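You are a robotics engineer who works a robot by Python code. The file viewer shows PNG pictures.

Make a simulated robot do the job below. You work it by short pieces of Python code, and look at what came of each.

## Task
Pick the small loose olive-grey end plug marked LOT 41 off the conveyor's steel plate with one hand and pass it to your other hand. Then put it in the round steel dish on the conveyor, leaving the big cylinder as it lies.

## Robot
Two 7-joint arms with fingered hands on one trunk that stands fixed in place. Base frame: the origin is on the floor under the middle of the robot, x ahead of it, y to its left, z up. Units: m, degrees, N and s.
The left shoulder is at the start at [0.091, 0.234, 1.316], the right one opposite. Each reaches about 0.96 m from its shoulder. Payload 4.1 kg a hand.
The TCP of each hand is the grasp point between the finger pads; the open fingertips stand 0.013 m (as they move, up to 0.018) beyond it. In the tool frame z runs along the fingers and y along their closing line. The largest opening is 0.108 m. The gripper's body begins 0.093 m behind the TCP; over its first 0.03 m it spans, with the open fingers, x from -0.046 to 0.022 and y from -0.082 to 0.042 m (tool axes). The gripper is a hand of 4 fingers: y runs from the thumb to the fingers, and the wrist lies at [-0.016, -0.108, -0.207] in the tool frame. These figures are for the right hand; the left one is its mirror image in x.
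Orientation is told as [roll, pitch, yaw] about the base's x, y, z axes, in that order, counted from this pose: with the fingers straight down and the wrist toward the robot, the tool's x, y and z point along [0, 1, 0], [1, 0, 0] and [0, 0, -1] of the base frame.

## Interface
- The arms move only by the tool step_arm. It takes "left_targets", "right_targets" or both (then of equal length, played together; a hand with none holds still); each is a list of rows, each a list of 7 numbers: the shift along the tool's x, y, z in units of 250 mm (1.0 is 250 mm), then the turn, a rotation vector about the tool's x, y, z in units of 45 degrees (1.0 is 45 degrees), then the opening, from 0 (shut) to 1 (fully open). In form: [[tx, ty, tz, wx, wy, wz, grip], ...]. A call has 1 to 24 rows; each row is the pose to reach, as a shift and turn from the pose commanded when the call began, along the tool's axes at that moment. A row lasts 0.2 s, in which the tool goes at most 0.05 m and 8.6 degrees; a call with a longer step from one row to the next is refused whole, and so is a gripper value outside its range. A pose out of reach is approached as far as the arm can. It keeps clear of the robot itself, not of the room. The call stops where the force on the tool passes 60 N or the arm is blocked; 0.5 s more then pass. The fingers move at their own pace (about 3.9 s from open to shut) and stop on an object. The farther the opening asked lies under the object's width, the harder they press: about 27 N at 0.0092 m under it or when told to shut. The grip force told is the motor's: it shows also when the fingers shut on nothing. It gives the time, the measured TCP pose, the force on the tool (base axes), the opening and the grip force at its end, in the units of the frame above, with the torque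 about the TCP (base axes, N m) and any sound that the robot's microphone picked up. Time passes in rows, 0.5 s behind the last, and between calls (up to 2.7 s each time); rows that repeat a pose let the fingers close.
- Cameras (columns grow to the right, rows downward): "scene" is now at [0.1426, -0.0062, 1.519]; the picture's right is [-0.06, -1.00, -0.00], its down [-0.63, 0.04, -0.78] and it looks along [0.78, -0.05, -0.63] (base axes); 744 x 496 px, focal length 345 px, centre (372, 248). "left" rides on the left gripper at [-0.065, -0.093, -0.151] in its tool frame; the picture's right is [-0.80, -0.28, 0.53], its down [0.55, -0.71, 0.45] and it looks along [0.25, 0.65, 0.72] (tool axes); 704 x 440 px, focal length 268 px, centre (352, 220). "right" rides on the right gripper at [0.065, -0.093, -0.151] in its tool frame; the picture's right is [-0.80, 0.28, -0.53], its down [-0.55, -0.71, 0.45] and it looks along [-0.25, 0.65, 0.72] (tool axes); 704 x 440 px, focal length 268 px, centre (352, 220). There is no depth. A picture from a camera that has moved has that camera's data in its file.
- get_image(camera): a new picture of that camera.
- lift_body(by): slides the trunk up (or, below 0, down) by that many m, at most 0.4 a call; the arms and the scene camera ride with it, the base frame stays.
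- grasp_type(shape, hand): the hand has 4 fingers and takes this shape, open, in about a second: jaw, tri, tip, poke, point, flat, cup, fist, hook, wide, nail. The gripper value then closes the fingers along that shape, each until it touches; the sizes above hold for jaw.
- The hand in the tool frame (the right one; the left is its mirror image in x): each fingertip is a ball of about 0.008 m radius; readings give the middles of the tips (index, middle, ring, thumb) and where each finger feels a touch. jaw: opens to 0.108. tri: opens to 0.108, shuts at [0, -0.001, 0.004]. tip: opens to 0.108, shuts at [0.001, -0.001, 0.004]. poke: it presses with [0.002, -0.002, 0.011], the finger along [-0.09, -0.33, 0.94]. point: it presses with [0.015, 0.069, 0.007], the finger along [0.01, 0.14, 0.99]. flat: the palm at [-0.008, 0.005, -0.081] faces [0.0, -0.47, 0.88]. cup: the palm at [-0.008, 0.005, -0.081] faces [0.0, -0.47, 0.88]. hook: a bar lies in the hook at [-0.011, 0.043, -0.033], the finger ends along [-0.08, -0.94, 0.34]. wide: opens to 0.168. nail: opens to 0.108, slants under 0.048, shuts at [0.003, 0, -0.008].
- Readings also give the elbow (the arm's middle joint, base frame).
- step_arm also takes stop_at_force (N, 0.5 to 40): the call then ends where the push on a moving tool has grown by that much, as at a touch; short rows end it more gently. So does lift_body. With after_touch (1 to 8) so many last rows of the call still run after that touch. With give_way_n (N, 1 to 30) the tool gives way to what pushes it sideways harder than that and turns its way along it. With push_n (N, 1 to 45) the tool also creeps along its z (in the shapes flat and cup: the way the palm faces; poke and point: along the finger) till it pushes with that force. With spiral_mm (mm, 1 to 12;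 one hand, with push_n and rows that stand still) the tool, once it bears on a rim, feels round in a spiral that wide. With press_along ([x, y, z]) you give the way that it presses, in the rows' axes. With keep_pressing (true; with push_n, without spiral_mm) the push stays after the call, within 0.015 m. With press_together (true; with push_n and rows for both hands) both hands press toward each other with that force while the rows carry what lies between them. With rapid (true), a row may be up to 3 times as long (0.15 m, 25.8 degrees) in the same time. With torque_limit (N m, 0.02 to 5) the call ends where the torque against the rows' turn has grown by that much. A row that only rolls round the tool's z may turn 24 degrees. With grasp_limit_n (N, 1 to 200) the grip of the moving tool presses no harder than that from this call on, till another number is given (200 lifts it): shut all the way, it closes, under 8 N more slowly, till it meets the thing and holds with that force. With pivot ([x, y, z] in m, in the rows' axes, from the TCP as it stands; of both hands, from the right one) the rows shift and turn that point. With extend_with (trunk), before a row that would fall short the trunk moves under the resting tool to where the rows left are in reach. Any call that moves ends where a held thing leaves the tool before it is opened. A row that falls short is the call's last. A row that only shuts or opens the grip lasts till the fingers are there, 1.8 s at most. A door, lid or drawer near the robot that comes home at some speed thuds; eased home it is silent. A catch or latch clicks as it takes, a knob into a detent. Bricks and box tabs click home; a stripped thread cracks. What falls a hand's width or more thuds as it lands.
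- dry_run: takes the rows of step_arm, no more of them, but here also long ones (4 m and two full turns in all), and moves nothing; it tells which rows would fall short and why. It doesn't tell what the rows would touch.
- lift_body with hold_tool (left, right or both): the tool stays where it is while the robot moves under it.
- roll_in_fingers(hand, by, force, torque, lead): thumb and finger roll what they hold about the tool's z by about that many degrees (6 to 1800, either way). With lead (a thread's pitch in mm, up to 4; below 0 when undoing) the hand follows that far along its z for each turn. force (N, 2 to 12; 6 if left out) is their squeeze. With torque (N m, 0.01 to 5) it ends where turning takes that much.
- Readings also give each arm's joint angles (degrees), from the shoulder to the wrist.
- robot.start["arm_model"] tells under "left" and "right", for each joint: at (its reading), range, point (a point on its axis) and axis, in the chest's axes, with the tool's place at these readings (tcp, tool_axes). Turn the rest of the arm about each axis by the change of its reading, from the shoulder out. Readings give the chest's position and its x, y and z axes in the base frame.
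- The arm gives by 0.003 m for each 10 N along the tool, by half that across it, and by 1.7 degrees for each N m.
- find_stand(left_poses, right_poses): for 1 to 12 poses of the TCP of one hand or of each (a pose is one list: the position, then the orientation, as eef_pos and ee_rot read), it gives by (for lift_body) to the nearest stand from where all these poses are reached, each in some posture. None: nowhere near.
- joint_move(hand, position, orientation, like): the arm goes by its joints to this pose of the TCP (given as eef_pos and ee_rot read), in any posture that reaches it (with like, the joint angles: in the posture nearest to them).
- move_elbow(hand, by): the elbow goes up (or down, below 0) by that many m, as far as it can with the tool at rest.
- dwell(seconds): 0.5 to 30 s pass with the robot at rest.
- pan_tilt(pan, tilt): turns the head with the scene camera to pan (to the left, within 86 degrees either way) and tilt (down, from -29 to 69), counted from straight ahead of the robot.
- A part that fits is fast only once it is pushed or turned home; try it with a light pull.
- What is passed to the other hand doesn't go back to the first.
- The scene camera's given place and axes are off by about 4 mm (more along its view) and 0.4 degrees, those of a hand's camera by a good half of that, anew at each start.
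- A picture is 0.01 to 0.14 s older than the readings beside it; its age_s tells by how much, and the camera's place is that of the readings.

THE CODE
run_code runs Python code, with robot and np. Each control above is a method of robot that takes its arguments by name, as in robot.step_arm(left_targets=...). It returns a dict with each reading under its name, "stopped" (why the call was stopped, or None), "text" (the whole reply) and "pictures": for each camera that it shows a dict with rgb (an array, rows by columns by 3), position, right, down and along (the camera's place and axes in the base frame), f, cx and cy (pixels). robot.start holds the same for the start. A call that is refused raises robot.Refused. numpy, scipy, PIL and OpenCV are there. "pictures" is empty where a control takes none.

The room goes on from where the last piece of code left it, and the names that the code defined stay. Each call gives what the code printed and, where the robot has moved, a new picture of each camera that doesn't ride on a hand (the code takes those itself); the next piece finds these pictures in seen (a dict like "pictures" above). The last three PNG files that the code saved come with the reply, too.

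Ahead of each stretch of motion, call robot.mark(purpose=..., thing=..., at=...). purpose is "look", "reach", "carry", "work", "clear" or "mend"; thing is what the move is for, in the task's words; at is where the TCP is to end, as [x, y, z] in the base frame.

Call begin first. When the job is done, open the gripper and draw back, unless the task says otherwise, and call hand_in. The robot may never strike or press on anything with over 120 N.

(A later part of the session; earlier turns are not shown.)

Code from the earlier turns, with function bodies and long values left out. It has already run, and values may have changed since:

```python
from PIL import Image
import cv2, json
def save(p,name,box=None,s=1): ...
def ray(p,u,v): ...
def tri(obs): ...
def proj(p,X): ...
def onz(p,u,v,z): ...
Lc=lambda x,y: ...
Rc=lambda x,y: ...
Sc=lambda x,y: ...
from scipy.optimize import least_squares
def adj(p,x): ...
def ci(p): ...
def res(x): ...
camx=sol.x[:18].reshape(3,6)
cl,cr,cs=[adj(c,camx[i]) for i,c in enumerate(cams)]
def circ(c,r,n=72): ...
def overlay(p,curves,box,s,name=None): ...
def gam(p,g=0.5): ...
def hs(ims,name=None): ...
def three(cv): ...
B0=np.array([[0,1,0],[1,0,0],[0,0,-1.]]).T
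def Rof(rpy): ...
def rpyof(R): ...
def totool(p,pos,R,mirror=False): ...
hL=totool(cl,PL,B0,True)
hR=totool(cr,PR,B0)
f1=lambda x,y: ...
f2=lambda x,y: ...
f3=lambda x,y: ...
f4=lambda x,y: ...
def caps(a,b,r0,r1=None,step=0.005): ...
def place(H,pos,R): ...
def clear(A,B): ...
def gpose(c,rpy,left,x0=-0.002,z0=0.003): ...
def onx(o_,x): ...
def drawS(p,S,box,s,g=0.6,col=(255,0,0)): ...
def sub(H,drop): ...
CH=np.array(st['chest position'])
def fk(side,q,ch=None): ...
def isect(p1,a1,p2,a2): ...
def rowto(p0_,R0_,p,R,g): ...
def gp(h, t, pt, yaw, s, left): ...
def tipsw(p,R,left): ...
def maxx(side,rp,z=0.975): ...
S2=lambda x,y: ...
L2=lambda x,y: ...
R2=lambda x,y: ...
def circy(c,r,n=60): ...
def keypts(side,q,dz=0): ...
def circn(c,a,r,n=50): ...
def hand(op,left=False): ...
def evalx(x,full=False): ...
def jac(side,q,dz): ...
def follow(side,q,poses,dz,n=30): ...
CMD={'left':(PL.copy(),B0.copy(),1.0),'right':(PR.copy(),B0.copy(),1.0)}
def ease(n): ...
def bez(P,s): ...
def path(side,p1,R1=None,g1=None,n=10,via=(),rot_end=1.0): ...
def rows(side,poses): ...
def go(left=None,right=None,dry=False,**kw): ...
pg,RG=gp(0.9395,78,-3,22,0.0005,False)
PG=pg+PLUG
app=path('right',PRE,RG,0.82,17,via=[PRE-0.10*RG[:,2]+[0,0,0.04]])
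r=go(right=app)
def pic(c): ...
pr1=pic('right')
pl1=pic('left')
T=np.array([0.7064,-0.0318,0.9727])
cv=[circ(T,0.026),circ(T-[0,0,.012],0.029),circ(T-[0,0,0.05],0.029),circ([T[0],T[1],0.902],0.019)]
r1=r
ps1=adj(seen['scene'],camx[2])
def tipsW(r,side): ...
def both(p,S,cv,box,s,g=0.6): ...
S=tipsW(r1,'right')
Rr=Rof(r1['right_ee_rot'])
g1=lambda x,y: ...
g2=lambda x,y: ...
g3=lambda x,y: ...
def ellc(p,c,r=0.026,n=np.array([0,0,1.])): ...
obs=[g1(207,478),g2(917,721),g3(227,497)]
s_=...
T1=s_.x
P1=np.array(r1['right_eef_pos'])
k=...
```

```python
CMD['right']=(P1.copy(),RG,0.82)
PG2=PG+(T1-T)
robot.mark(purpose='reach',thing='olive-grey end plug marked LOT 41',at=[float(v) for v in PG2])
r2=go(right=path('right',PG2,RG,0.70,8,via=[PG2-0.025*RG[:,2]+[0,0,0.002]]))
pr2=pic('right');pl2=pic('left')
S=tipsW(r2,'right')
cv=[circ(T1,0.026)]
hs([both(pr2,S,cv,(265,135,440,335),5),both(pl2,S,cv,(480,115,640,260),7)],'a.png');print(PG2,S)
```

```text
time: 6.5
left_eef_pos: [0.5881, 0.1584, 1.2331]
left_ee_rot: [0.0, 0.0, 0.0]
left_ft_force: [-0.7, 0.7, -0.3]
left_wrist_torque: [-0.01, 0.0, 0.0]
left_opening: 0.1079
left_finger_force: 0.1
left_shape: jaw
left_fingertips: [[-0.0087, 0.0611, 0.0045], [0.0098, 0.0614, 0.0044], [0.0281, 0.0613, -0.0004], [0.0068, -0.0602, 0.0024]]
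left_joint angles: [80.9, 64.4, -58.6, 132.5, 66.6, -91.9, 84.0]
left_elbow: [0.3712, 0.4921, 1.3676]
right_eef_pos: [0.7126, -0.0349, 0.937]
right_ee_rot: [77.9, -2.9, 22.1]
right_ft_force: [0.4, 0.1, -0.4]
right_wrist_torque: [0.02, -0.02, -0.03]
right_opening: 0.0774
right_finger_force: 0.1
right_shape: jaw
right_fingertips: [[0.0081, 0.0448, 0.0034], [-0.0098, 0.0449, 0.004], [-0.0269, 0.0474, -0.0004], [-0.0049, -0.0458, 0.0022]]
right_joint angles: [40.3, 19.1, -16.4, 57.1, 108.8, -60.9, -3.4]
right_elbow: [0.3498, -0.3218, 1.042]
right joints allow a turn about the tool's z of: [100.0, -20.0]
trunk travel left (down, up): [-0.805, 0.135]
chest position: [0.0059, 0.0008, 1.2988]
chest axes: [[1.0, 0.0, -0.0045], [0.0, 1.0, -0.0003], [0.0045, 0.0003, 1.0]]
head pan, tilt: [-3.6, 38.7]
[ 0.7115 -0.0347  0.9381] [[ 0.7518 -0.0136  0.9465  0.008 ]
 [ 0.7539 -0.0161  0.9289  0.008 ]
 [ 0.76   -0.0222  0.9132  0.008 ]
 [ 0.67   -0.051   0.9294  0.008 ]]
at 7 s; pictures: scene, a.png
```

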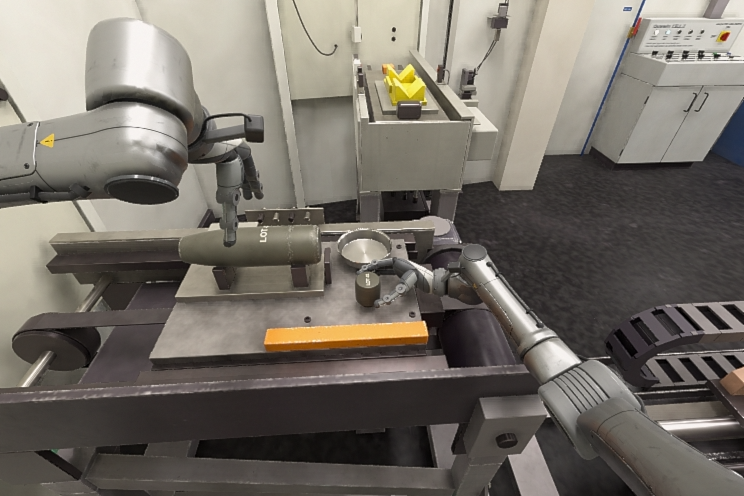

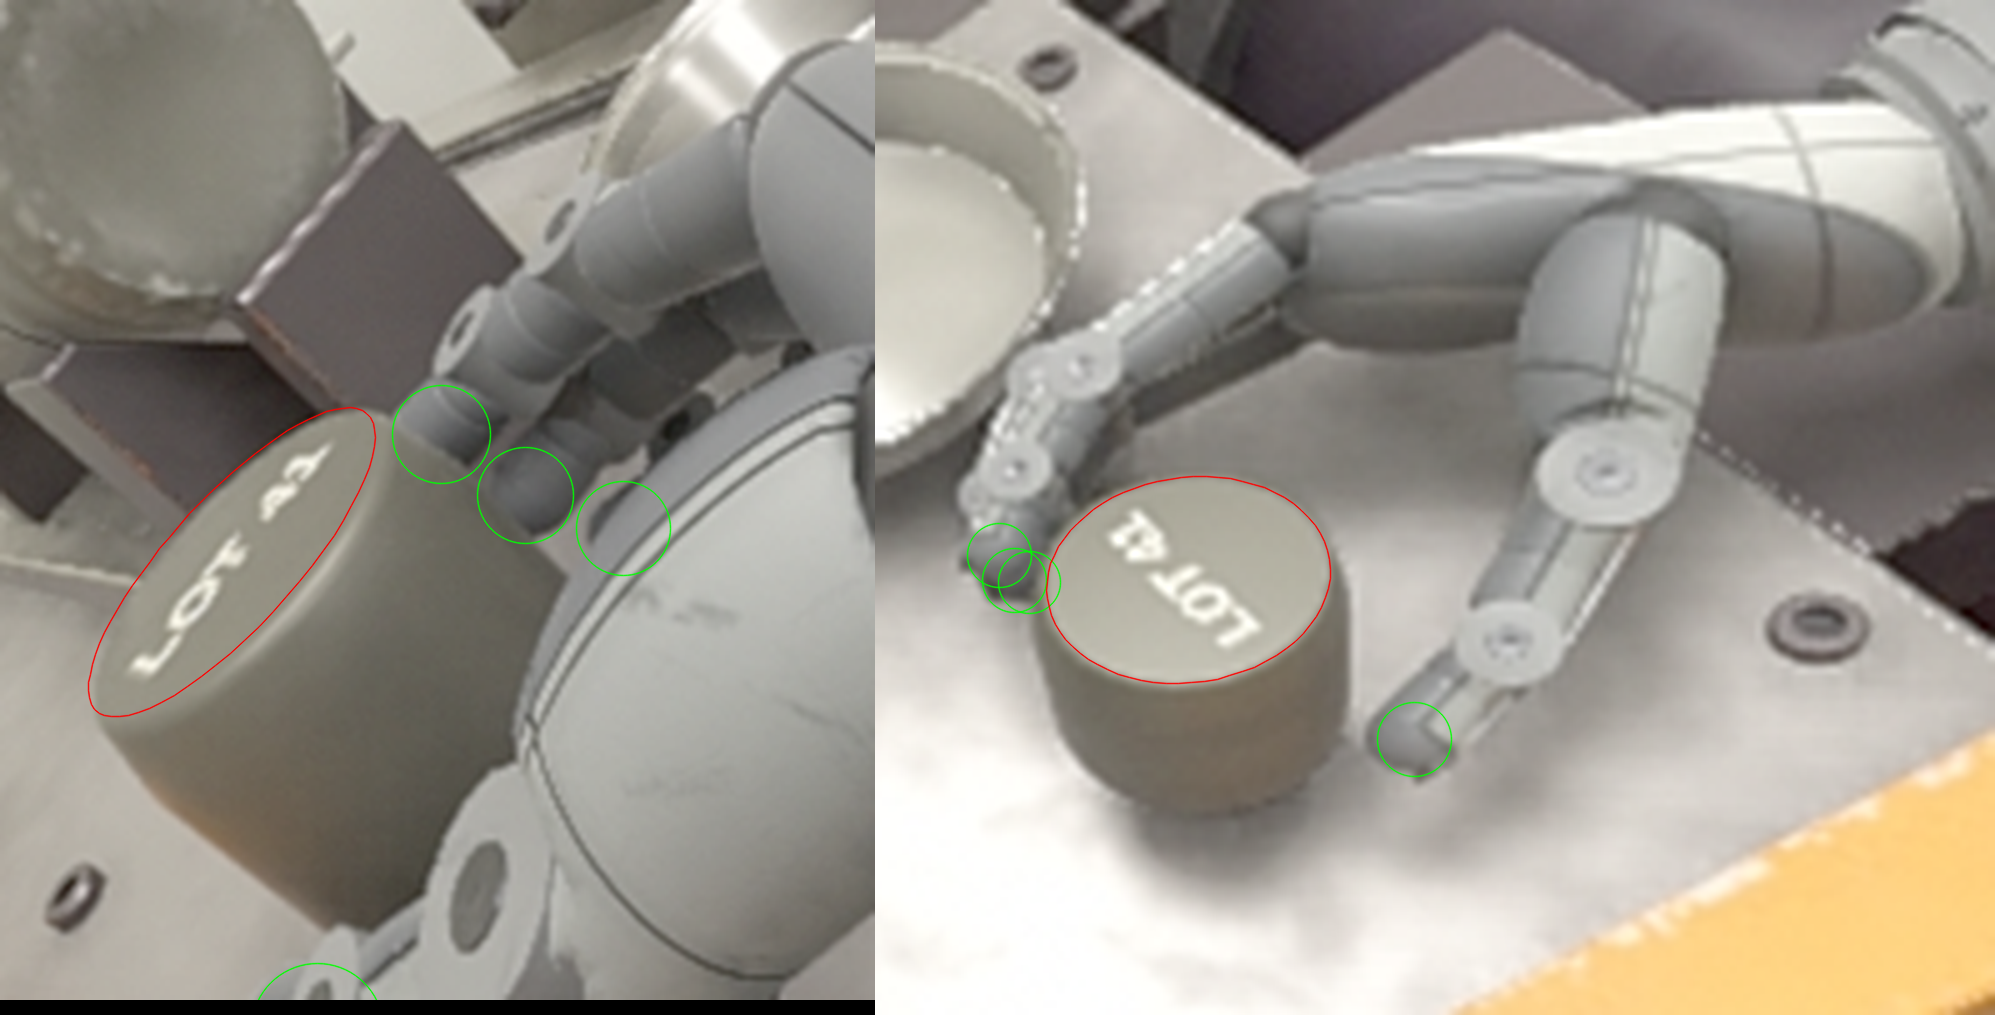

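```python
PG3=PG2+0.001*np.array([-0.375,0.927,0])
r3=go(right=[(PG3,RG,0.38)]*3)
pr3=pic('right');pl3=pic('left')
S=tipsW(r3,'right')
hs([both(pr3,S,cv,(265,135,440,335),5),both(pl3,S,cv,(480,115,640,260),7)],'a.png');print(S)
```

```text
time: 7.6
left_eef_pos: [0.5878, 0.1583, 1.2332]
left_ee_rot: [0.0, 0.0, 0.0]
left_ft_force: [0.0, 0.7, -0.1]
left_mean force: [0.3, -0.03, 0.16]
left_wrist_torque: [-0.03, -0.04, 0.01]
left_opening: 0.1079
left_finger_force: 0.1
left_shape: jaw
left_fingertips: [[-0.0087, 0.0611, 0.0045], [0.0098, 0.0614, 0.0044], [0.0281, 0.0613, -0.0004], [0.0068, -0.0602, 0.0024]]
left_joint angles: [80.9, 64.4, -58.6, 132.5, 66.7, -91.9, 84.0]
left_elbow: [0.3712, 0.4921, 1.3676]
right_eef_pos: [0.7105, -0.0346, 0.9366]
right_ee_rot: [77.8, -2.9, 22.1]
right_ft_force: [-1.2, 1.1, -0.3]
right_mean force: [0.66, 0.04, 0.51]
right_wrist_torque: [-0.04, 0.02, -0.03]
right_opening: 0.0535
right_finger_force: 26.8
right_shape: jaw
right_fingertips: [[0.0087, 0.0336, 0.0039], [-0.0104, 0.0332, 0.004], [-0.0268, 0.0315, 0.0004], [-0.0028, -0.0355, 0.0033]]
right_touch: [[0.0082, 0.0288, 0.0039], [-0.0093, 0.0286, 0.0051], [-0.0269, 0.0253, 0.0012], [-0.0035, -0.0308, 0.0039]]
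right_joint angles: [40.1, 19.1, -16.5, 57.5, 108.7, -60.7, -3.2]
right_elbow: [0.354, -0.3238, 1.0444]
right joints allow a turn about the tool's z of: [100.0, -20.0]
trunk travel left (down, up): [-0.805, 0.135]
chest position: [0.0057, 0.0008, 1.2988]
chest axes: [[1.0, 0.0, -0.0043], [0.0, 1.0, -0.0003], [0.0043, 0.0003, 1.0]]
head pan, tilt: [-3.6, 38.7]
[[ 0.7391 -0.0169  0.946   0.008 ]
 [ 0.7411 -0.0203  0.9273  0.008 ]
 [ 0.7429 -0.0271  0.9119  0.008 ]
 [ 0.6768 -0.0454  0.9314  0.008 ]]
at 8 s; pictures: scene, a.png
```

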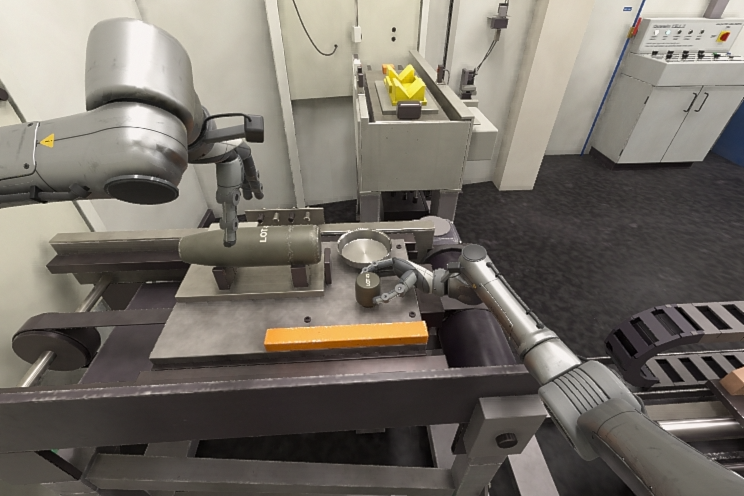

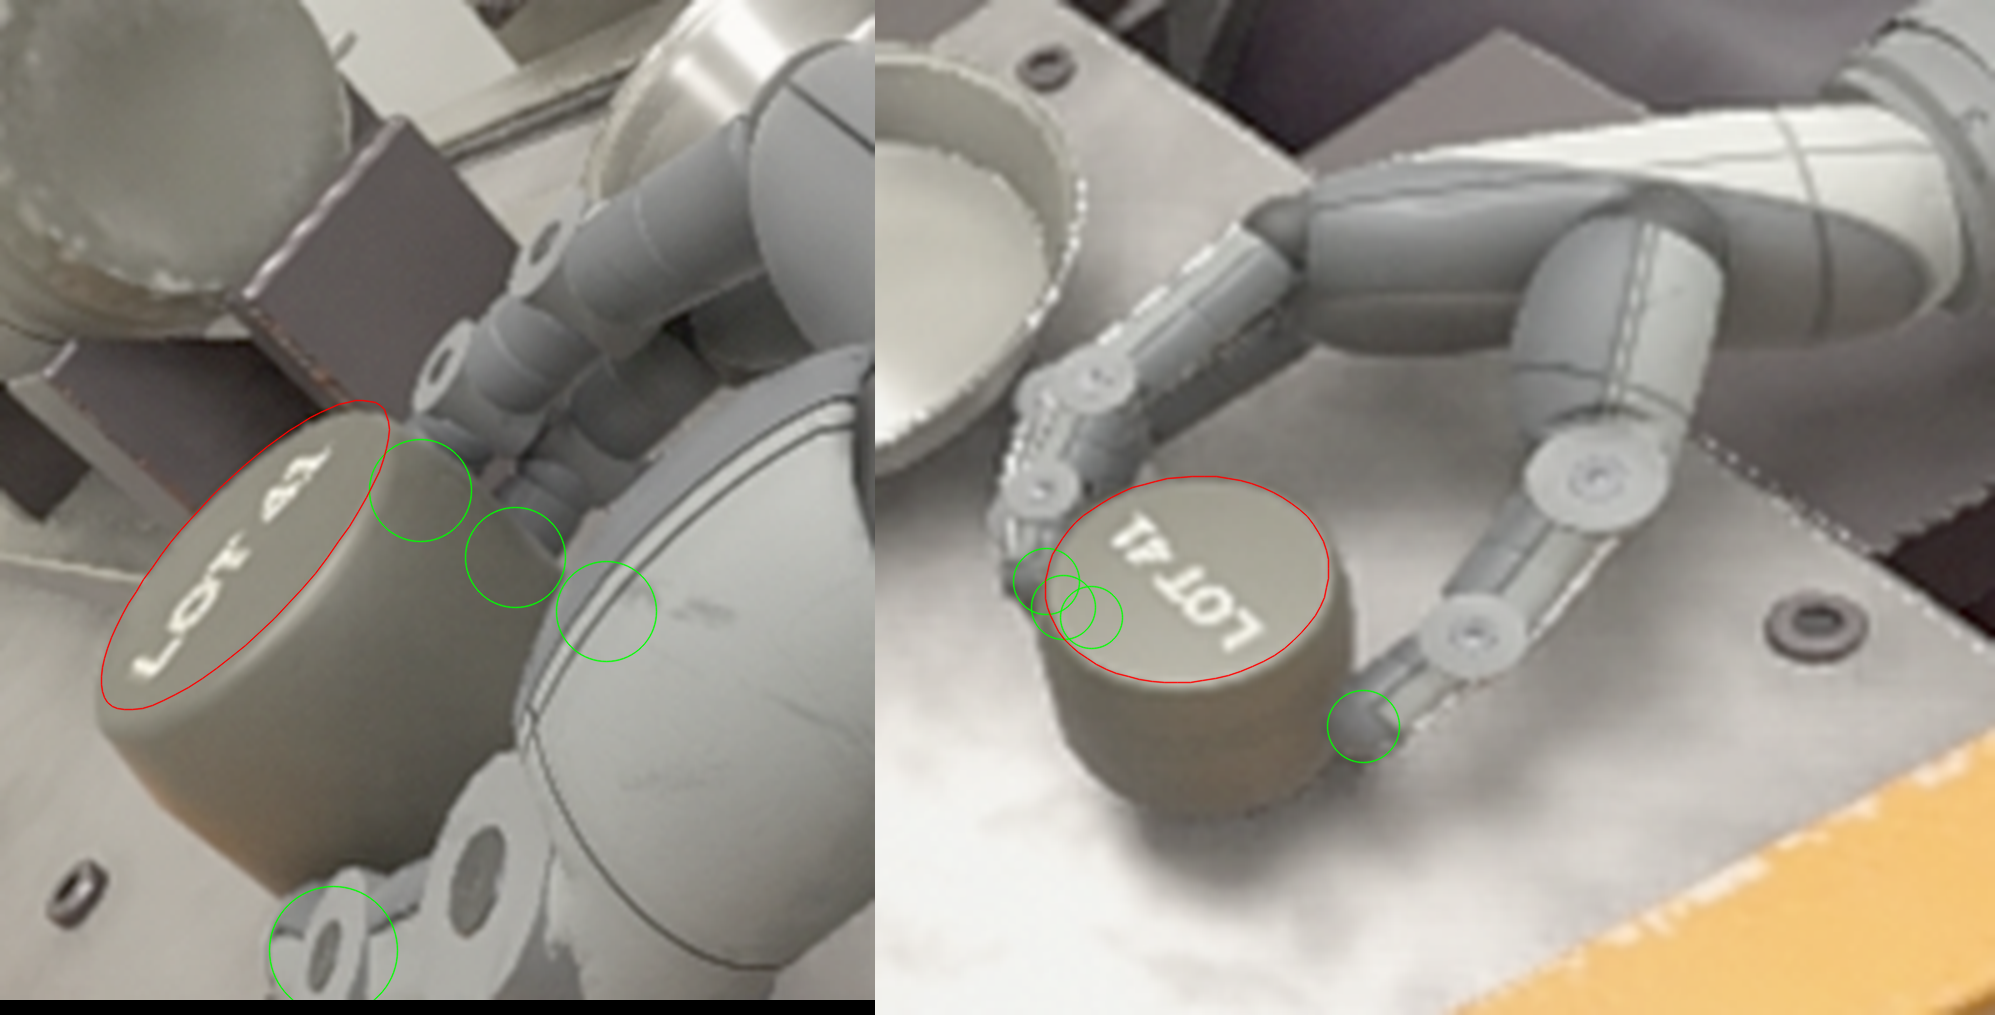

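```python
ps3=adj(seen['scene'],camx[2])
P3=np.array([0.7112,-0.0340,0.9374]);R3=Rof(r3['right_ee_rot'])
hR3=dict(hR);hR3['rgb']=pr3['rgb'];hR3['position']=np.array([0.0633,-0.0937,-0.1513])
tl3=totool(pl3,P3,R3);ts3=totool(ps3,P3,R3)
g1=lambda x,y:(hR3,265+x/5,135+y/5);g2=lambda x,y:(tl3,480+(x-875)/7,115+y/7)
for k,o in{'thumb mcp':[g1(477,880),g2(1598,477)],'thumb ip':[g1(325,955),g2(1473,634)],'idx pip':[g1(546,242),g2(1097,377)],'idx dip':[g1(440,368),g2(1042,490)],'top':[g1(242,565),g2(1192,584)],
 'o thumb mcp':[g1(479,896),g2(1608,470)],'o thumb ip':[g2(1509,640),g1(320,1020)],'o idx pip':[g1(561,220),g2(1082,368)],'o idx dip':[g1(461,331),g2(1016,469)]}.items():
    print(k,*tri(o))
print('mid pip',onx(g2(1052,398),-0.002),'mid dip',onx(g2(1020,518),-0.002),'open',onx(g2(1040,376),-0.002),onx(g2(990,497),-0.002))
def hand(op,left=False):
    u=(op-0.0535)/0.024;S=[];N=[]
    def add(n,c): S.append(c);N.extend([n]*len(c))
    def fing(n,P,dy,rs):
        P=np.array(P,float);P[:,1]+=u*np.array(dy)
        for i in range(len(P)-1): add(n+str(i),caps(P[i],P[i+1],rs[i],rs[i+1],0.003))
    fing('index',[[.012,.026,-.083],[.011,.046,-.040],[.010,.044,-.013],[.0087,.0336,.004]],[0,.003,.006,.0115],[.0125,.0105,.0095,.008])
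    fing('middle',[[-.011,.031,-.079],[-.010,.055,-.036],[-.01,.050,-.009],[-.01,.0336,.004]],[0,.003,.006,.0115],[.0125,.0105,.0095,.008])
    fing('ring',[[-.033,.026,-.082],[-.031,.050,-.042],[-.029,.047,-.015],[-.027,.034,.0]],[0,.003,.006,.0125],[.0125,.0105,.0095,.008])
    fing('thumb',[[.006,-.036,-.095],[.005,-.043,-.072],[.002,-.048,-.057],[-.001,-.048,-.02],[-.003,-.0355,.003]],[0,-.001,-.001,-.005,-.0105],[.018,.017,.014,.0115,.008])
    for x in(0.009,-.012,-.03): add('palm',caps([x,.015,-.090],[x-.002,-.05,-.128],.014,.019))
    add('flange',caps([-.016,-.062,-.147],[-.016,-.108,-.207],.033,.040))
    add('cam',caps([.068,-.1,-.16],[.0,-.09,-.175],.02,.013))
    S=np.vstack(S)
    if left:S[:,0]*=-1
    return S,np.array(N)
HA=hand(0.0535)
Sx=sub(HA,['ring'])[0][::2]
hs([drawS(tl3,Sx,(480,115,660,260),5),drawS(ts3,Sx,(345,240,465,320),8)],'a.png');
```

```text
thumb mcp [ 0.0129 -0.0476 -0.0575] [0.0003, 0.0003]
thumb ip [ 0.0078 -0.0453 -0.0207] [0.0003, 0.0003]
idx pip [ 0.0207  0.0448 -0.041 ] [0.0004, 0.0004]
idx dip [ 0.0185  0.0413 -0.013 ] [0.0004, 0.0004]
top [ 0.03   -0.0005 -0.0037] [0.0002, 0.0002]
o thumb mcp [ 0.0133 -0.0488 -0.0591] [0.0008, 0.0008]
o thumb ip [ 0.0067 -0.0514 -0.0224] [0.0008, 0.0008]
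o idx pip [ 0.0202  0.0491 -0.0421] [0.0004, 0.0004]
o idx dip [ 0.0185  0.0488 -0.015 ] [0.0008, 0.0008]
mid pip [-0.002   0.0599 -0.0398] mid dip [-0.002   0.0497 -0.0099] open [-0.002   0.0655 -0.0439] [-0.002   0.0588 -0.0119]
at 8 s; pictures: a.png
```

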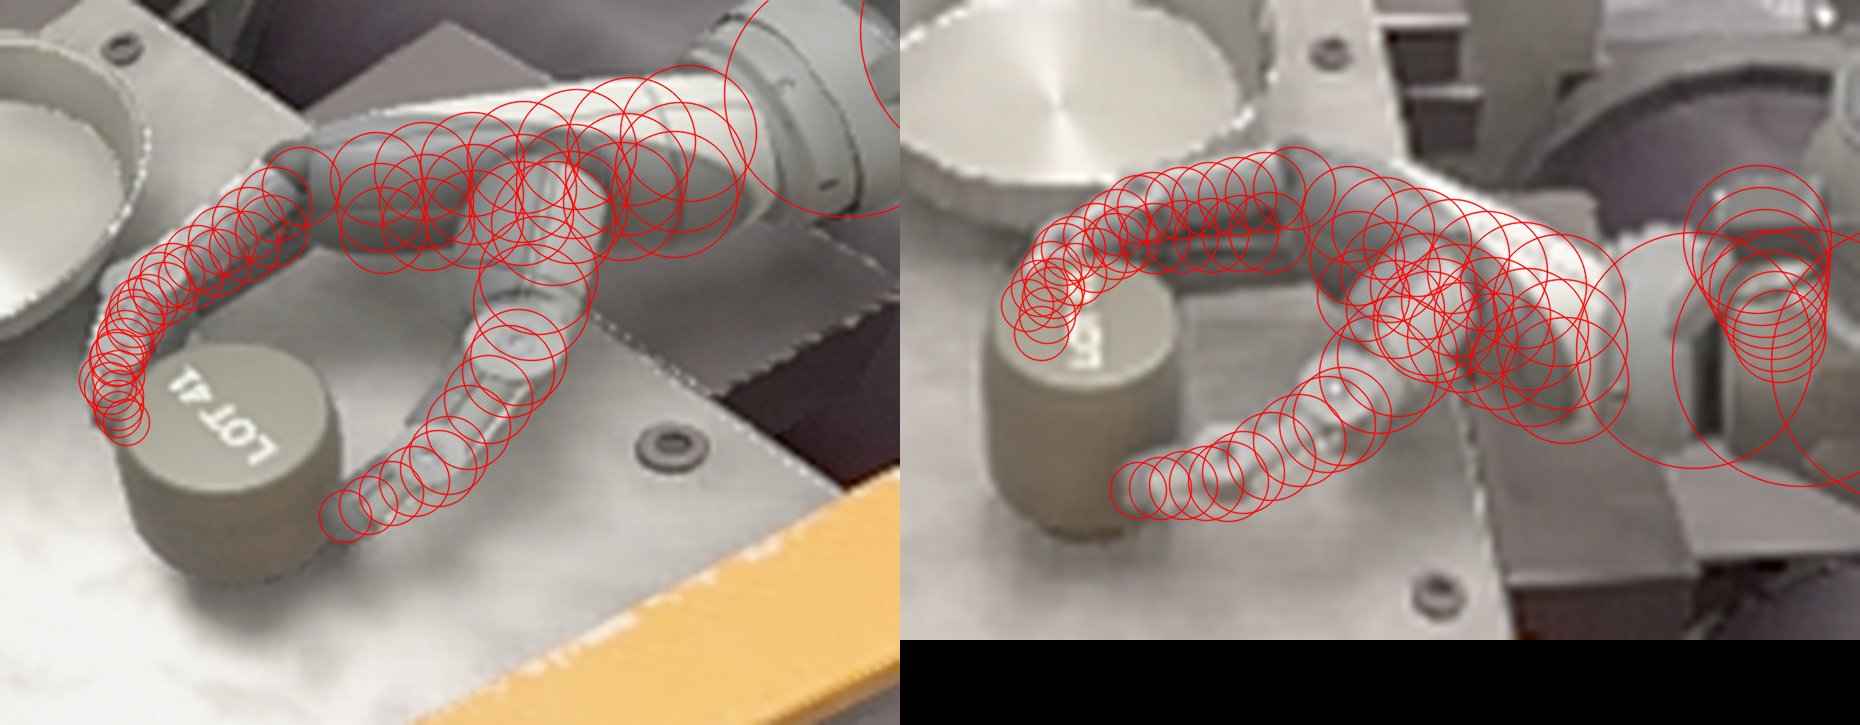

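```python
_h=hand
def hand2(op,left=False):
    S,N=_h(op,left);S=S.copy()
    m=np.array([n.startswith(('middle','ring')) for n in N]);S[m,1]+=0.004*np.exp(-((S[m,2]+0.038)/0.025)**2)
    return S,N
HA=hand2(0.0535);HAo=hand2(0.075)
Tt=np.array([0.030,-0.0005,-0.0037]);At=R3.T@[0,0,1.]
Ra=Rof([77.8,-2.9,0]);pa=-Ra@Tt   # plug top at the origin
A=place(HA,pa,Ra);Ao=place(HAo,pa,Ra)
for drop,x0 in(([],0.004),(['ring1','ring2'],0.0015)):
    Bc=sub(hand2(0.0535,True),drop);Bo=sub(hand2(0.070,True),drop)
    for dep in(0.018,0.021):
      for pt in(-5,-8,-11):
        out=[]
        for tb in(-5,0,5,10):
            for dl in range(-125,-79,3):
                Rb=Rof([tb,pt,dl]);pb=np.array([0,0,-dep])-Rb@[x0,0,0.0035]
                c=min(clear(A,place(Bo,pb,Rb)),clear(A,place(Bc,pb,Rb)))
                out.append((round(float(c[0])*1000,1),tb,dl,str(c[1]),str(c[2])))
        out.sort(reverse=True);print(drop,dep,pt,out[0],[o for o in out if o[1]==0][0])
```

```text
[] 0.018 -5 (5.9, 10, -101, 'thumb2', 'index2') (4.3, 0, -104, 'index0', 'ring1')
[] 0.018 -8 (6.8, 10, -101, 'thumb2', 'index2') (5.6, 0, -104, 'index0', 'ring1')
[] 0.018 -11 (7.8, 10, -101, 'thumb2', 'index2') (6.7, 0, -104, 'index0', 'ring2')
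[] 0.021 -5 (4.7, 10, -101, 'thumb2', 'index2') (3.6, 0, -104, 'index0', 'ring1')
[] 0.021 -8 (5.7, 10, -101, 'thumb2', 'index2') (4.6, 0, -104, 'index0', 'ring1')
[] 0.021 -11 (6.7, 10, -101, 'thumb2', 'index2') (5.8, 0, -104, 'thumb2', 'index2')
['ring1', 'ring2'] 0.018 -5 (11.9, 5, -95, 'index0', 'middle1') (10.9, 0, -95, 'index0', 'middle1')
['ring1', 'ring2'] 0.018 -8 (12.7, 10, -95, 'thumb2', 'index2') (11.5, 0, -95, 'index0', 'middle1')
['ring1', 'ring2'] 0.018 -11 (13.7, 10, -95, 'thumb2', 'index2') (12.4, 0, -95, 'index0', 'middle1')
['ring1', 'ring2'] 0.021 -5 (11.5, 5, -95, 'thumb1', 'index1') (10.6, 0, -95, 'index0', 'middle1')
['ring1', 'ring2'] 0.021 -8 (12.3, 5, -95, 'thumb2', 'index2') (11.3, 0, -95, 'index0', 'middle1')
['ring1', 'ring2'] 0.021 -11 (13.0, 5, -95, 'thumb2', 'index2') (11.9, 0, -95, 'index0', 'middle1')
at 8 s; pictures: none, as the robot has not moved
```

```python
TH=np.array([0.69,-0.015,1.085])
RH=Rof([78,-3,35]);PH=TH-RH@Tt
RB=Rof([2,-7,-60]);PB=TH+[0,0,-0.020]-RB@[0.0015,0,0.0035]
HOV=PB+[0,0,0.05]
robot.mark(purpose='reach',thing='end plug marked LOT 41, with the other hand',at=[float(v) for v in PB])
r4=robot.grasp_type(shape='tri',hand='left');print(r4['left_fingertips'],r4['left_opening'],r4['right_opening'])
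CMD['left']=(np.array([0.5881,0.1580,1.2333]),B0,1.0);CMD['right']=(P3.copy(),RG,0.38)
pr_=path('right',PH,RH,None,14,via=[P3+[0,0,0.08]])
pl_=path('left',HOV,RB,0.66,14,via=[HOV+[-0.015,0.025,0.07]])
Hl=hand2(0.108,True)
print([round(float(clear(place(HA,a[0],a[1]),place(Hl,b[0],b[1]))[0]),3) for a,b in zip(pr_,pl_)])
go(left=pl_+[(PB,RB,0.66)],right=pr_+[pr_[-1]],dry=True);
```

```text
[[-0.0104, 0.0612, 0.0043], [0.0098, 0.0614, 0.0044], [0.027, -0.0086, -0.0555], [0.0068, -0.0602, 0.0024]] 0.1055 0.0476
[0.318, 0.301, 0.276, 0.246, 0.214, 0.182, 0.151, 0.122, 0.095, 0.071, 0.052, 0.038, 0.028, 0.025]
every row is in reach
left fingertips at the last pose, as now bent (base frame): [[0.709, -0.073, 1.072], [0.726, -0.063, 1.073], [0.701, 0.01, 1.125], [0.663, 0.04, 1.06]]
right fingertips at the last pose, as now bent (base frame): [[0.717, 0.007, 1.064], [0.72, 0.004, 1.045], [0.724, -0.003, 1.03], [0.663, -0.035, 1.048]]
at 8 s; pictures: scene
```

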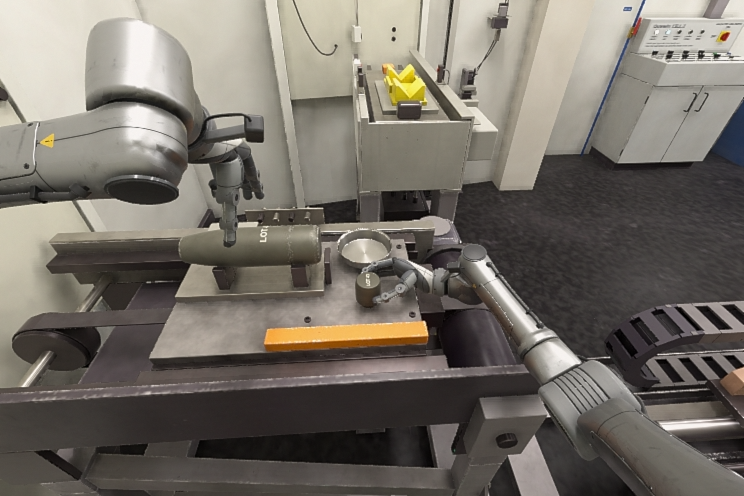

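```python
print(r4['text'])
pr4=pic('right');pl4=pic('left');ps4=pic('scene')
S=tipsW(r4,'right')
hs([both(pr4,S,cv,(265,135,440,335),4),both(pl4,S,cv,(480,135,600,260),6),both(ps4,S,cv,(345,250,410,320),10)],'a.png');
```

```text
time: 8.5
left_eef_pos: [0.5882, 0.1585, 1.2331]
left_ee_rot: [0.0, 0.0, 0.0]
left_ft_force: [-0.6, 0.1, 0.8]
left_wrist_torque: [-0.01, 0.0, 0.01]
left_opening: 0.1055
left_finger_force: 0.1
left_shape: tri
left_fingertips: [[-0.0104, 0.0612, 0.0043], [0.0098, 0.0614, 0.0044], [0.027, -0.0086, -0.0555], [0.0068, -0.0602, 0.0024]]
left_joint angles: [80.9, 64.4, -58.6, 132.5, 66.6, -91.9, 84.0]
left_elbow: [0.3702, 0.4918, 1.3661]
right_eef_pos: [0.7111, -0.0347, 0.9356]
right_ee_rot: [77.8, -2.9, 22.1]
right_ft_force: [1.8, 0.4, -0.9]
right_wrist_torque: [-0.05, 0.02, 0.02]
right_opening: 0.0476
right_finger_force: 27.0
right_shape: jaw
right_fingertips: [[0.009, 0.0338, 0.0038], [-0.0098, 0.0331, 0.0043], [-0.0274, 0.031, -0.0004], [-0.0038, -0.0353, 0.0027]]
right_touch: [[0.0086, 0.0295, 0.0043], [-0.0103, 0.0278, 0.0054], [-0.027, 0.0259, 0.0012], [-0.0042, -0.0308, 0.0029]]
right_joint angles: [40.2, 19.1, -16.6, 57.5, 108.6, -60.7, -3.2]
right_elbow: [0.354, -0.3238, 1.0444]
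trunk travel left (down, up): [-0.805, 0.135]
chest position: [0.0061, 0.001, 1.2988]
chest axes: [[1.0, 0.0, -0.0046], [0.0, 1.0, -0.0004], [0.0046, 0.0004, 1.0]]
head pan, tilt: [-3.6, 38.7]
at 8 s; pictures: none, as the robot has not moved
```

View /workdir/runs/start0/a.png

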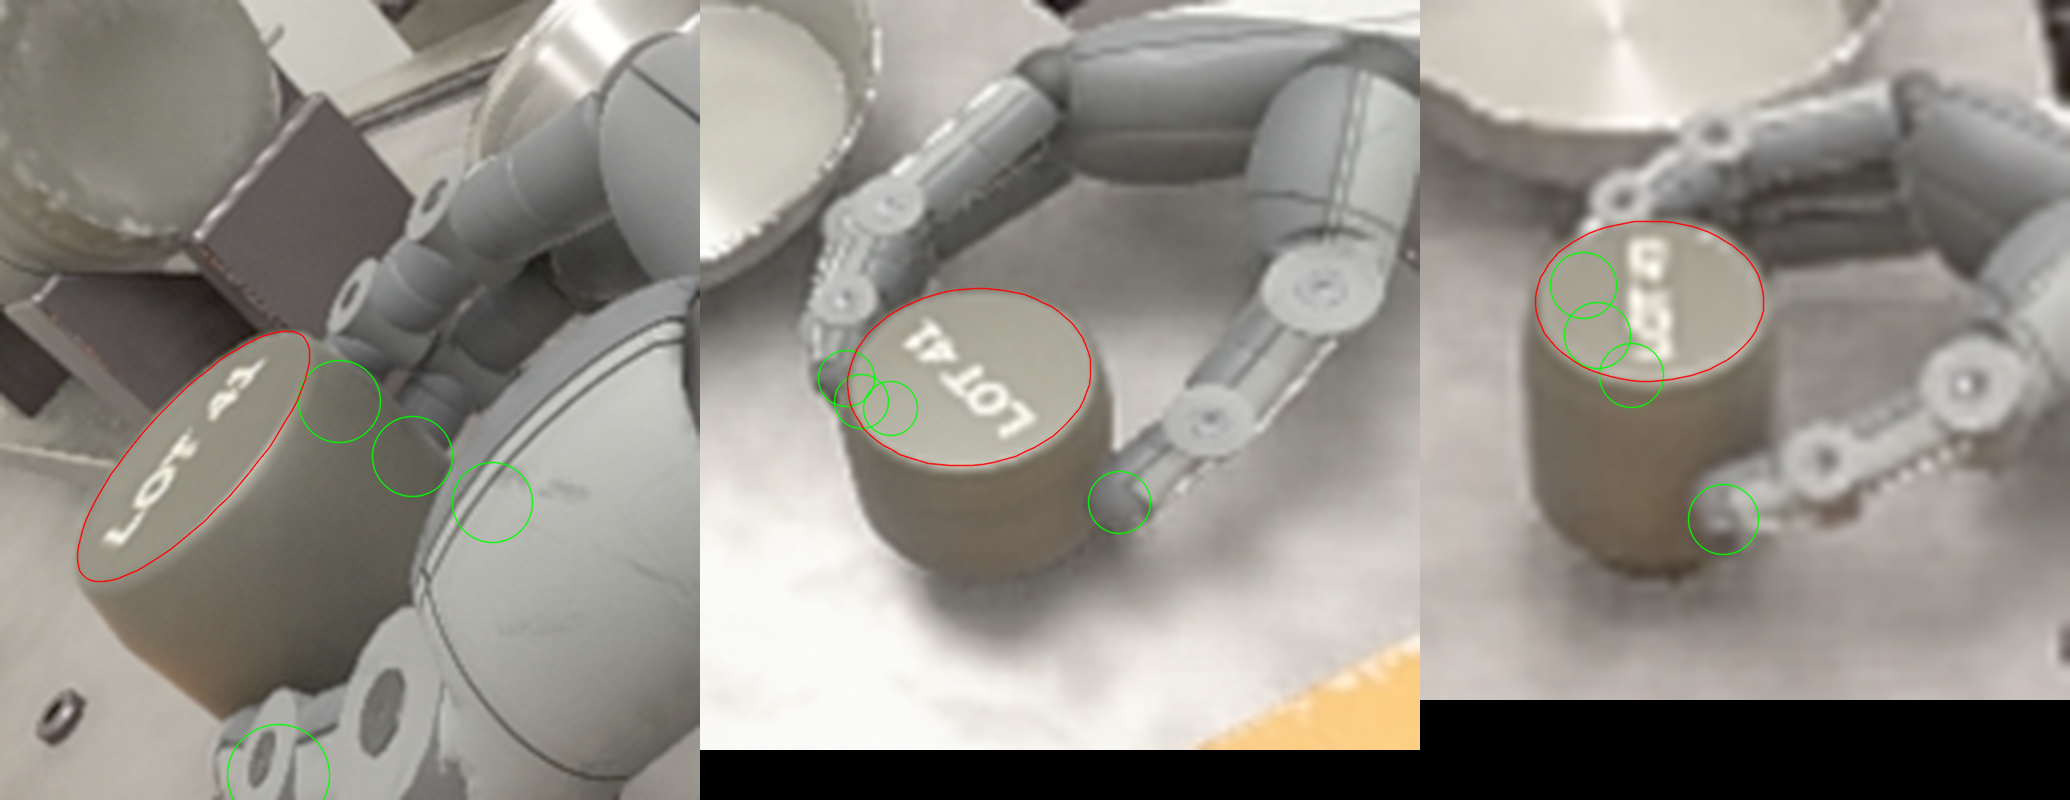

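```python
robot.mark(purpose='carry',thing='end plug marked LOT 41, to the other hand',at=[float(v) for v in PH])
r5=go(left=pl_,right=pr_)
pr5=pic('right');pl5=pic('left');ps5=pic('scene')
S=np.vstack([tipsW(r5,'right'),tipsW(r5,'left')])
cv=[circ(TH,0.026)]
Image.fromarray(both(pr5,S,cv,(170,130,450,380),4)).save('r5.png')
Image.fromarray(both(pl5,S,cv,(270,120,550,370),4)).save('l5.png')
Image.fromarray(both(ps5,S,cv,(290,150,450,290),7)).save('s5.png')
```

```text
time: 12.5
left_eef_pos: [0.6871, -0.0154, 1.1194]
left_ee_rot: [2.1, -6.9, -59.9]
left_ft_force: [-0.1, 0.3, 1.1]
left_wrist_torque: [-0.02, -0.01, 0.03]
left_opening: 0.0728
left_finger_force: 0.1
left_shape: tri
left_fingertips: [[-0.009, 0.0431, 0.0052], [0.0089, 0.0424, 0.0039], [0.0276, -0.0079, -0.0591], [0.0044, -0.044, 0.0031]]
left_joint angles: [75.3, 43.2, -65.6, 103.4, 70.8, -51.6, 18.1]
left_elbow: [0.4413, 0.3946, 1.279]
right_eef_pos: [0.6946, -0.0167, 1.0541]
right_ee_rot: [78.1, -2.8, 35.1]
right_ft_force: [-0.2, -0.4, -3.9]
right_wrist_torque: [0.0, -0.03, 0.01]
right_opening: 0.0483
right_finger_force: 21.4
right_shape: jaw
right_fingertips: [[0.0093, 0.0328, 0.004], [-0.0101, 0.0317, 0.0039], [-0.0274, 0.03, 0.0001], [-0.0039, -0.0365, 0.0026]]
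right_touch: [[0.0093, 0.0281, 0.0038], [-0.0094, 0.0267, 0.0056], [-0.0273, 0.0254, 0.0013], [-0.0044, -0.0311, 0.0037]]
right_joint angles: [46.9, 23.3, -19.3, 66.0, 112.2, -69.3, 8.3]
right_elbow: [0.3845, -0.3382, 1.0861]
left joints allow a turn about the tool's z of: [120.0, -160.0]
right joints allow a turn about the tool's z of: [110.0, -30.0]
trunk travel left (down, up): [-0.805, 0.135]
chest position: [0.0066, -0.0009, 1.2983]
chest axes: [[1.0, 0.0, -0.0055], [0.0, 1.0, 0.0001], [0.0055, -0.0001, 1.0]]
head pan, tilt: [-3.6, 38.7]
at 13 s; pictures: scene, r5.png, l5.png, s5.png
```

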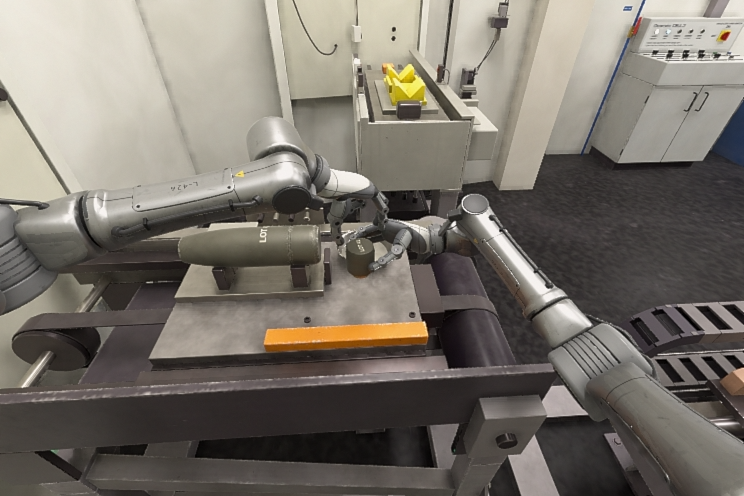

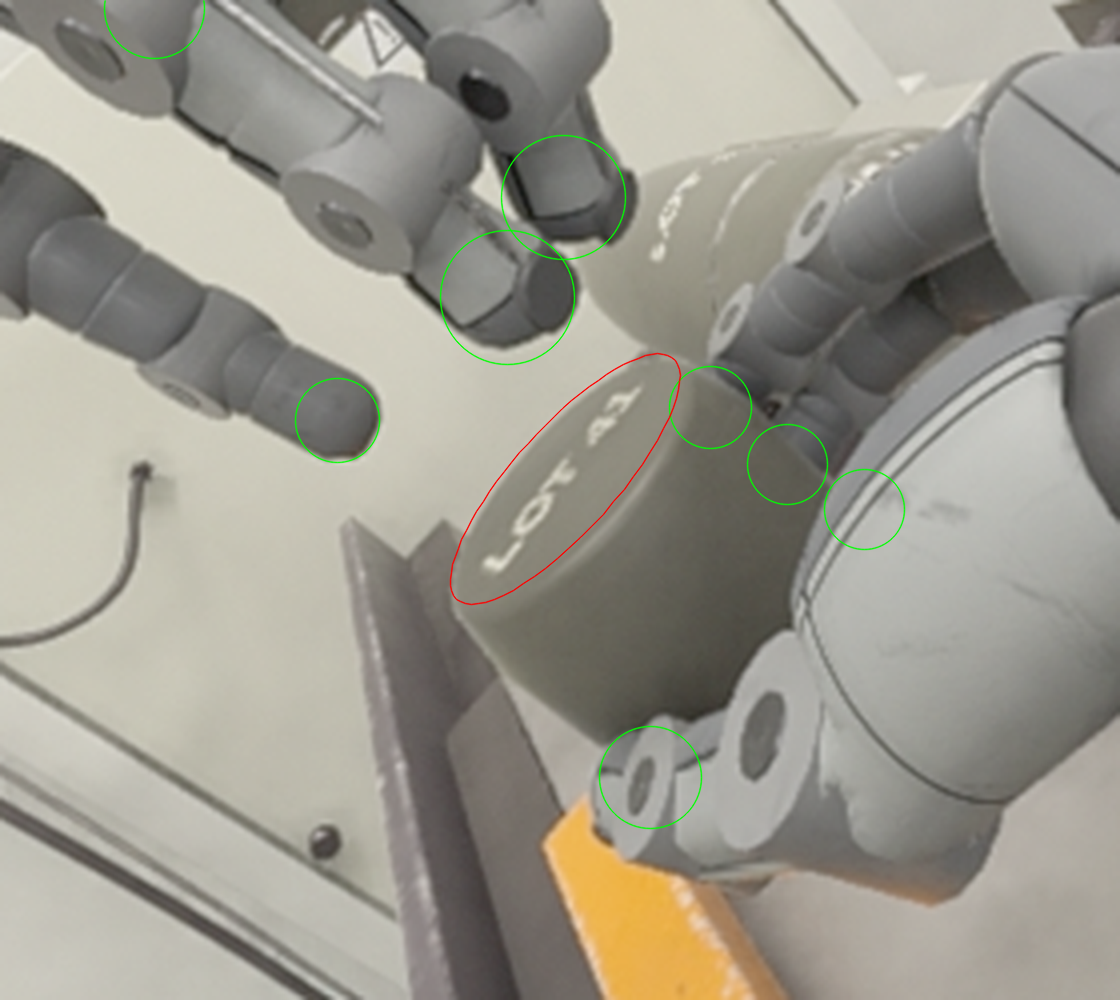

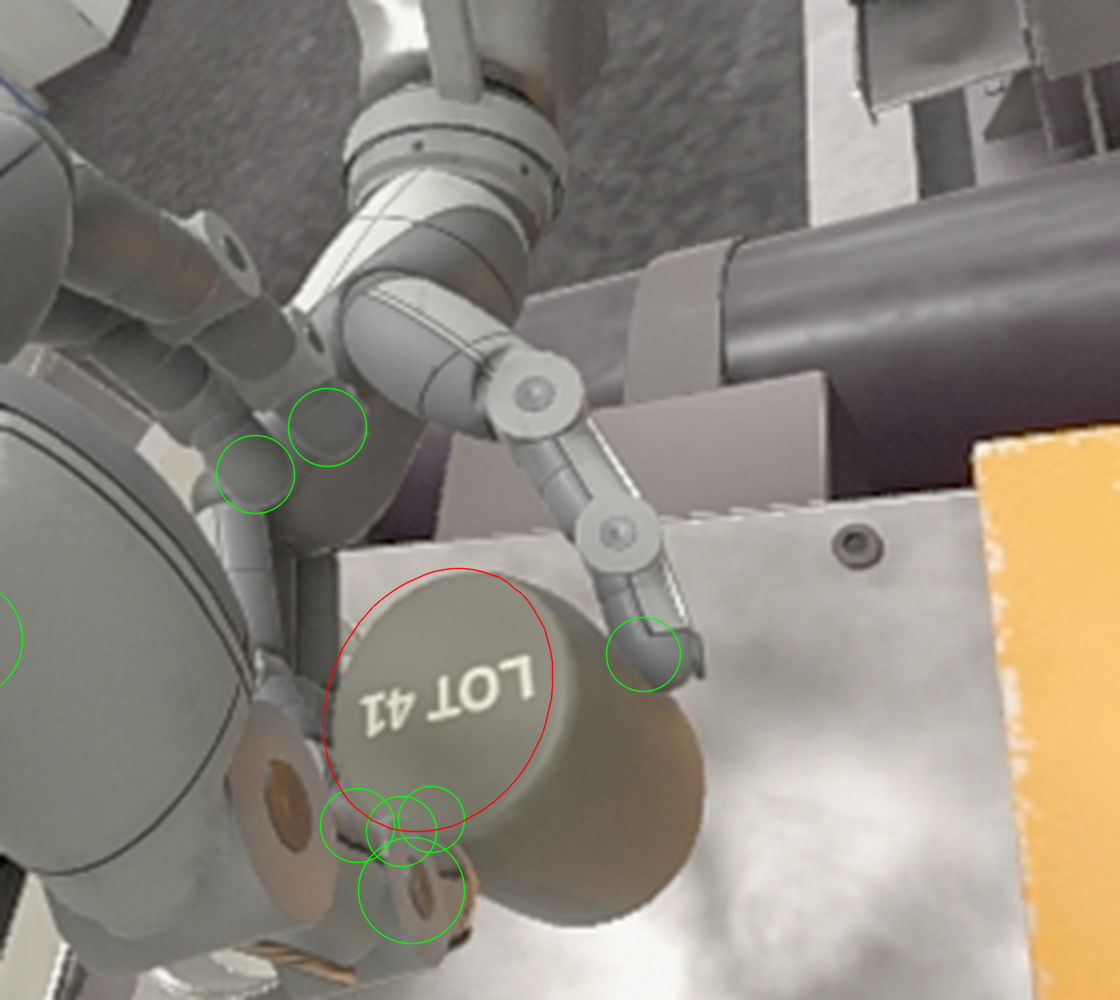

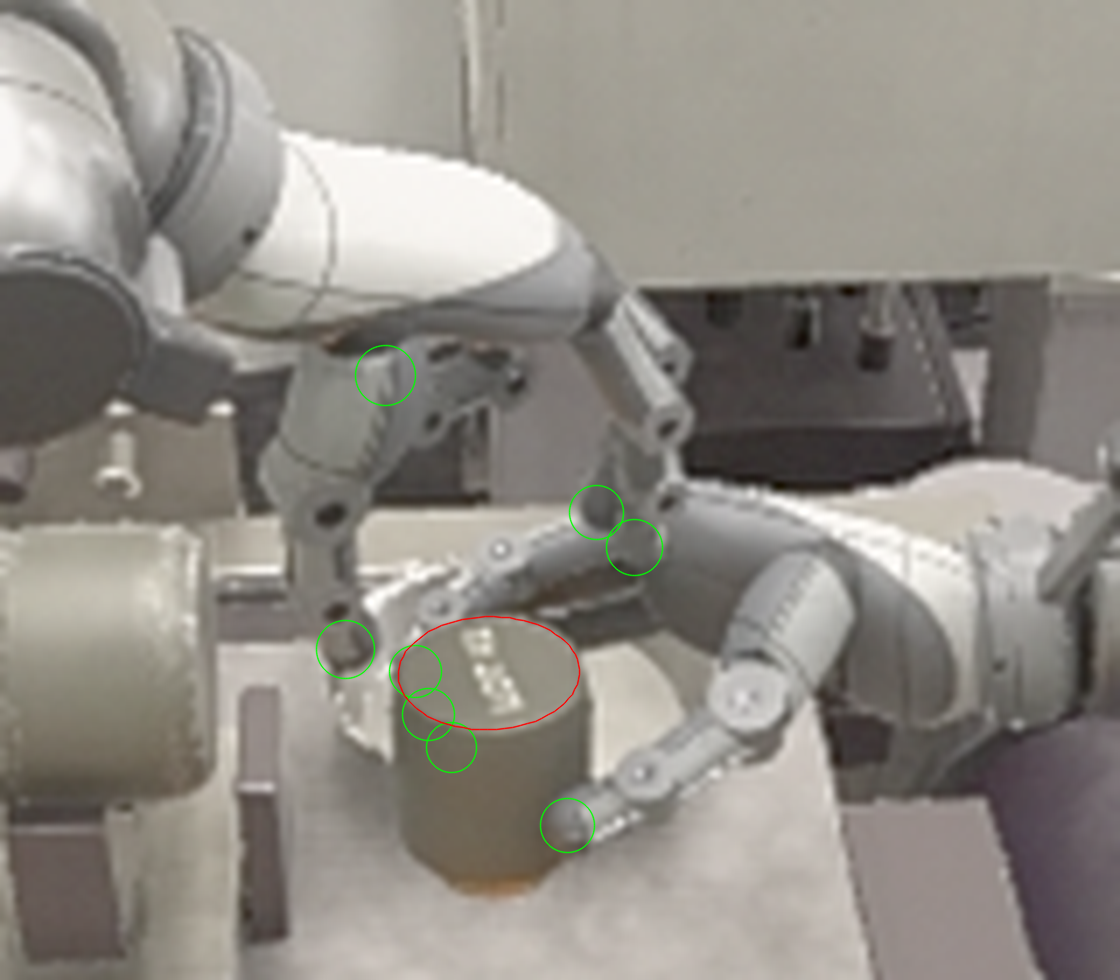

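```python
g1=lambda x,y:(pr5,170+x/4,130+y/4);g2=lambda x,y:(pl5,270+x/4,120+y/4);g3=lambda x,y:(ps5,290+x/7,150+y/7)
obs=[g1(570,483),g2(448,704),g3(492,676)]
s_=least_squares(lambda c:np.concatenate([(ellc(p,c)-[u,v])*np.linalg.norm(c-p['position'])/p['f']*1000 for p,u,v in obs]),TH)
T5=s_.x;print(T5,s_.fun)
print(tipsW(r5,'left'))
print(tri([g1(506,285),g2(327,426),g3(634,546)]),tri([g1(567,185),g2(254,474),g3(596,508)]),tri([g1(337,415),g3(346,647),g2(413,888)]))
print(tri([g1(562,480),g2(449,696),g3(492,671)]))
P5L=np.array(r5['left_eef_pos']);P5R=np.array(r5['right_eef_pos'])
print(HOV,P5L,pl5['position']-RB@(hL['position']*[-1,1,1]))
PB2=T5+[0,0,-0.021]-RB@[0.0015,-0.0005,0.0037]
print(PB2,PB2-P5L)
Bo=sub(hand2(0.073,True),['ring1','ring2'])
print(clear(place(HA,P5R,RH),place(Bo,PB2,RB)))
```

```text
[ 0.6896 -0.0153  1.0836] [-0.0492  0.6002 -0.8467 -0.6744 -0.6821  0.456 ]
[[ 0.7013 -0.0574  1.1191  0.008 ]
 [ 0.7162 -0.0477  1.1209  0.008 ]
 [ 0.7015  0.0104  1.1781  0.008 ]
 [ 0.6693  0.0243  1.1112  0.008 ]]
(array([ 0.7016, -0.0574,  1.1196]), [0.0008, 0.0005, 0.0004]) (array([ 0.7173, -0.0478,  1.1213]), [0.0006, 0.0009, 0.0003]) (array([0.6695, 0.0241, 1.1116]), [0.0006, 0.0001, 0.0006])
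(array([ 0.6884, -0.0155,  1.0842]), [0.0004, 0.002, 0.0017])
[ 0.6884 -0.0154  1.1184] [ 0.6871 -0.0154  1.1194] [ 0.6866 -0.0171  1.1207]
[ 0.6882 -0.0162  1.0663] [ 0.0011 -0.0008 -0.0531]
(np.float64(0.010894800947127962), np.str_('thumb2'), np.str_('index2'))
at 13 s; pictures: none, as the robot has not moved
```

```python
CMD['left']=(P5L.copy(),RB,0.66)
PB2=PB2+[-0.0005,0,0]
robot.mark(purpose='reach',thing='end plug marked LOT 41, with the other hand',at=[float(v) for v in PB2])
r6=go(left=path('left',PB2,RB,0.66,8))
pr6=pic('right');pl6=pic('left');ps6=pic('scene')
S=np.vstack([tipsW(r6,'left')])
cv=[circ(T5,0.026)]
hs([both(pr6,S,cv,(220,130,450,380),3),both(pl6,S,cv,(290,130,500,400),3),both(ps6,S,cv,(320,190,420,290),7)],'h6.png');print(S)
```

```text
time: 14.6
left_eef_pos: [0.6867, -0.015, 1.0653]
left_ee_rot: [2.1, -6.9, -59.9]
left_ft_force: [0.1, -0.8, -0.1]
left_wrist_torque: [0.01, -0.01, 0.02]
left_opening: 0.0728
left_finger_force: 0.0
left_shape: tri
left_fingertips: [[-0.009, 0.0431, 0.0052], [0.0089, 0.0424, 0.0039], [0.0276, -0.0079, -0.0591], [0.0044, -0.044, 0.0031]]
left_joint angles: [70.7, 41.4, -67.5, 102.2, 65.7, -48.6, 17.9]
left_elbow: [0.4335, 0.3927, 1.2496]
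right_eef_pos: [0.6946, -0.0167, 1.0541]
right_ee_rot: [78.1, -2.8, 35.1]
right_ft_force: [0.4, 0.0, -3.8]
right_wrist_torque: [0.0, -0.03, 0.02]
right_opening: 0.0482
right_finger_force: 21.1
right_shape: jaw
right_fingertips: [[0.0091, 0.0334, 0.0054], [-0.0099, 0.0334, 0.0038], [-0.0274, 0.03, 0.0001], [-0.0039, -0.0365, 0.0026]]
right_touch: [[0.0088, 0.0276, 0.0036], [-0.0087, 0.0272, 0.0044], [-0.0262, 0.0253, 0.001], [-0.0042, -0.0322, 0.0023]]
right_joint angles: [46.9, 23.3, -19.3, 66.0, 112.2, -69.3, 8.3]
right_elbow: [0.3845, -0.3382, 1.0861]
left joints allow a turn about the tool's z of: [120.0, -160.0]
trunk travel left (down, up): [-0.805, 0.135]
chest position: [0.0065, -0.0008, 1.2983]
chest axes: [[1.0, 0.0, -0.0055], [0.0, 1.0, 0.0001], [0.0055, -0.0001, 1.0]]
head pan, tilt: [-3.6, 38.7]
[[ 0.7009 -0.057   1.065   0.008 ]
 [ 0.7158 -0.0473  1.0668  0.008 ]
 [ 0.7011  0.0108  1.124   0.008 ]
 [ 0.6689  0.0247  1.0571  0.008 ]]
at 15 s; pictures: scene
```

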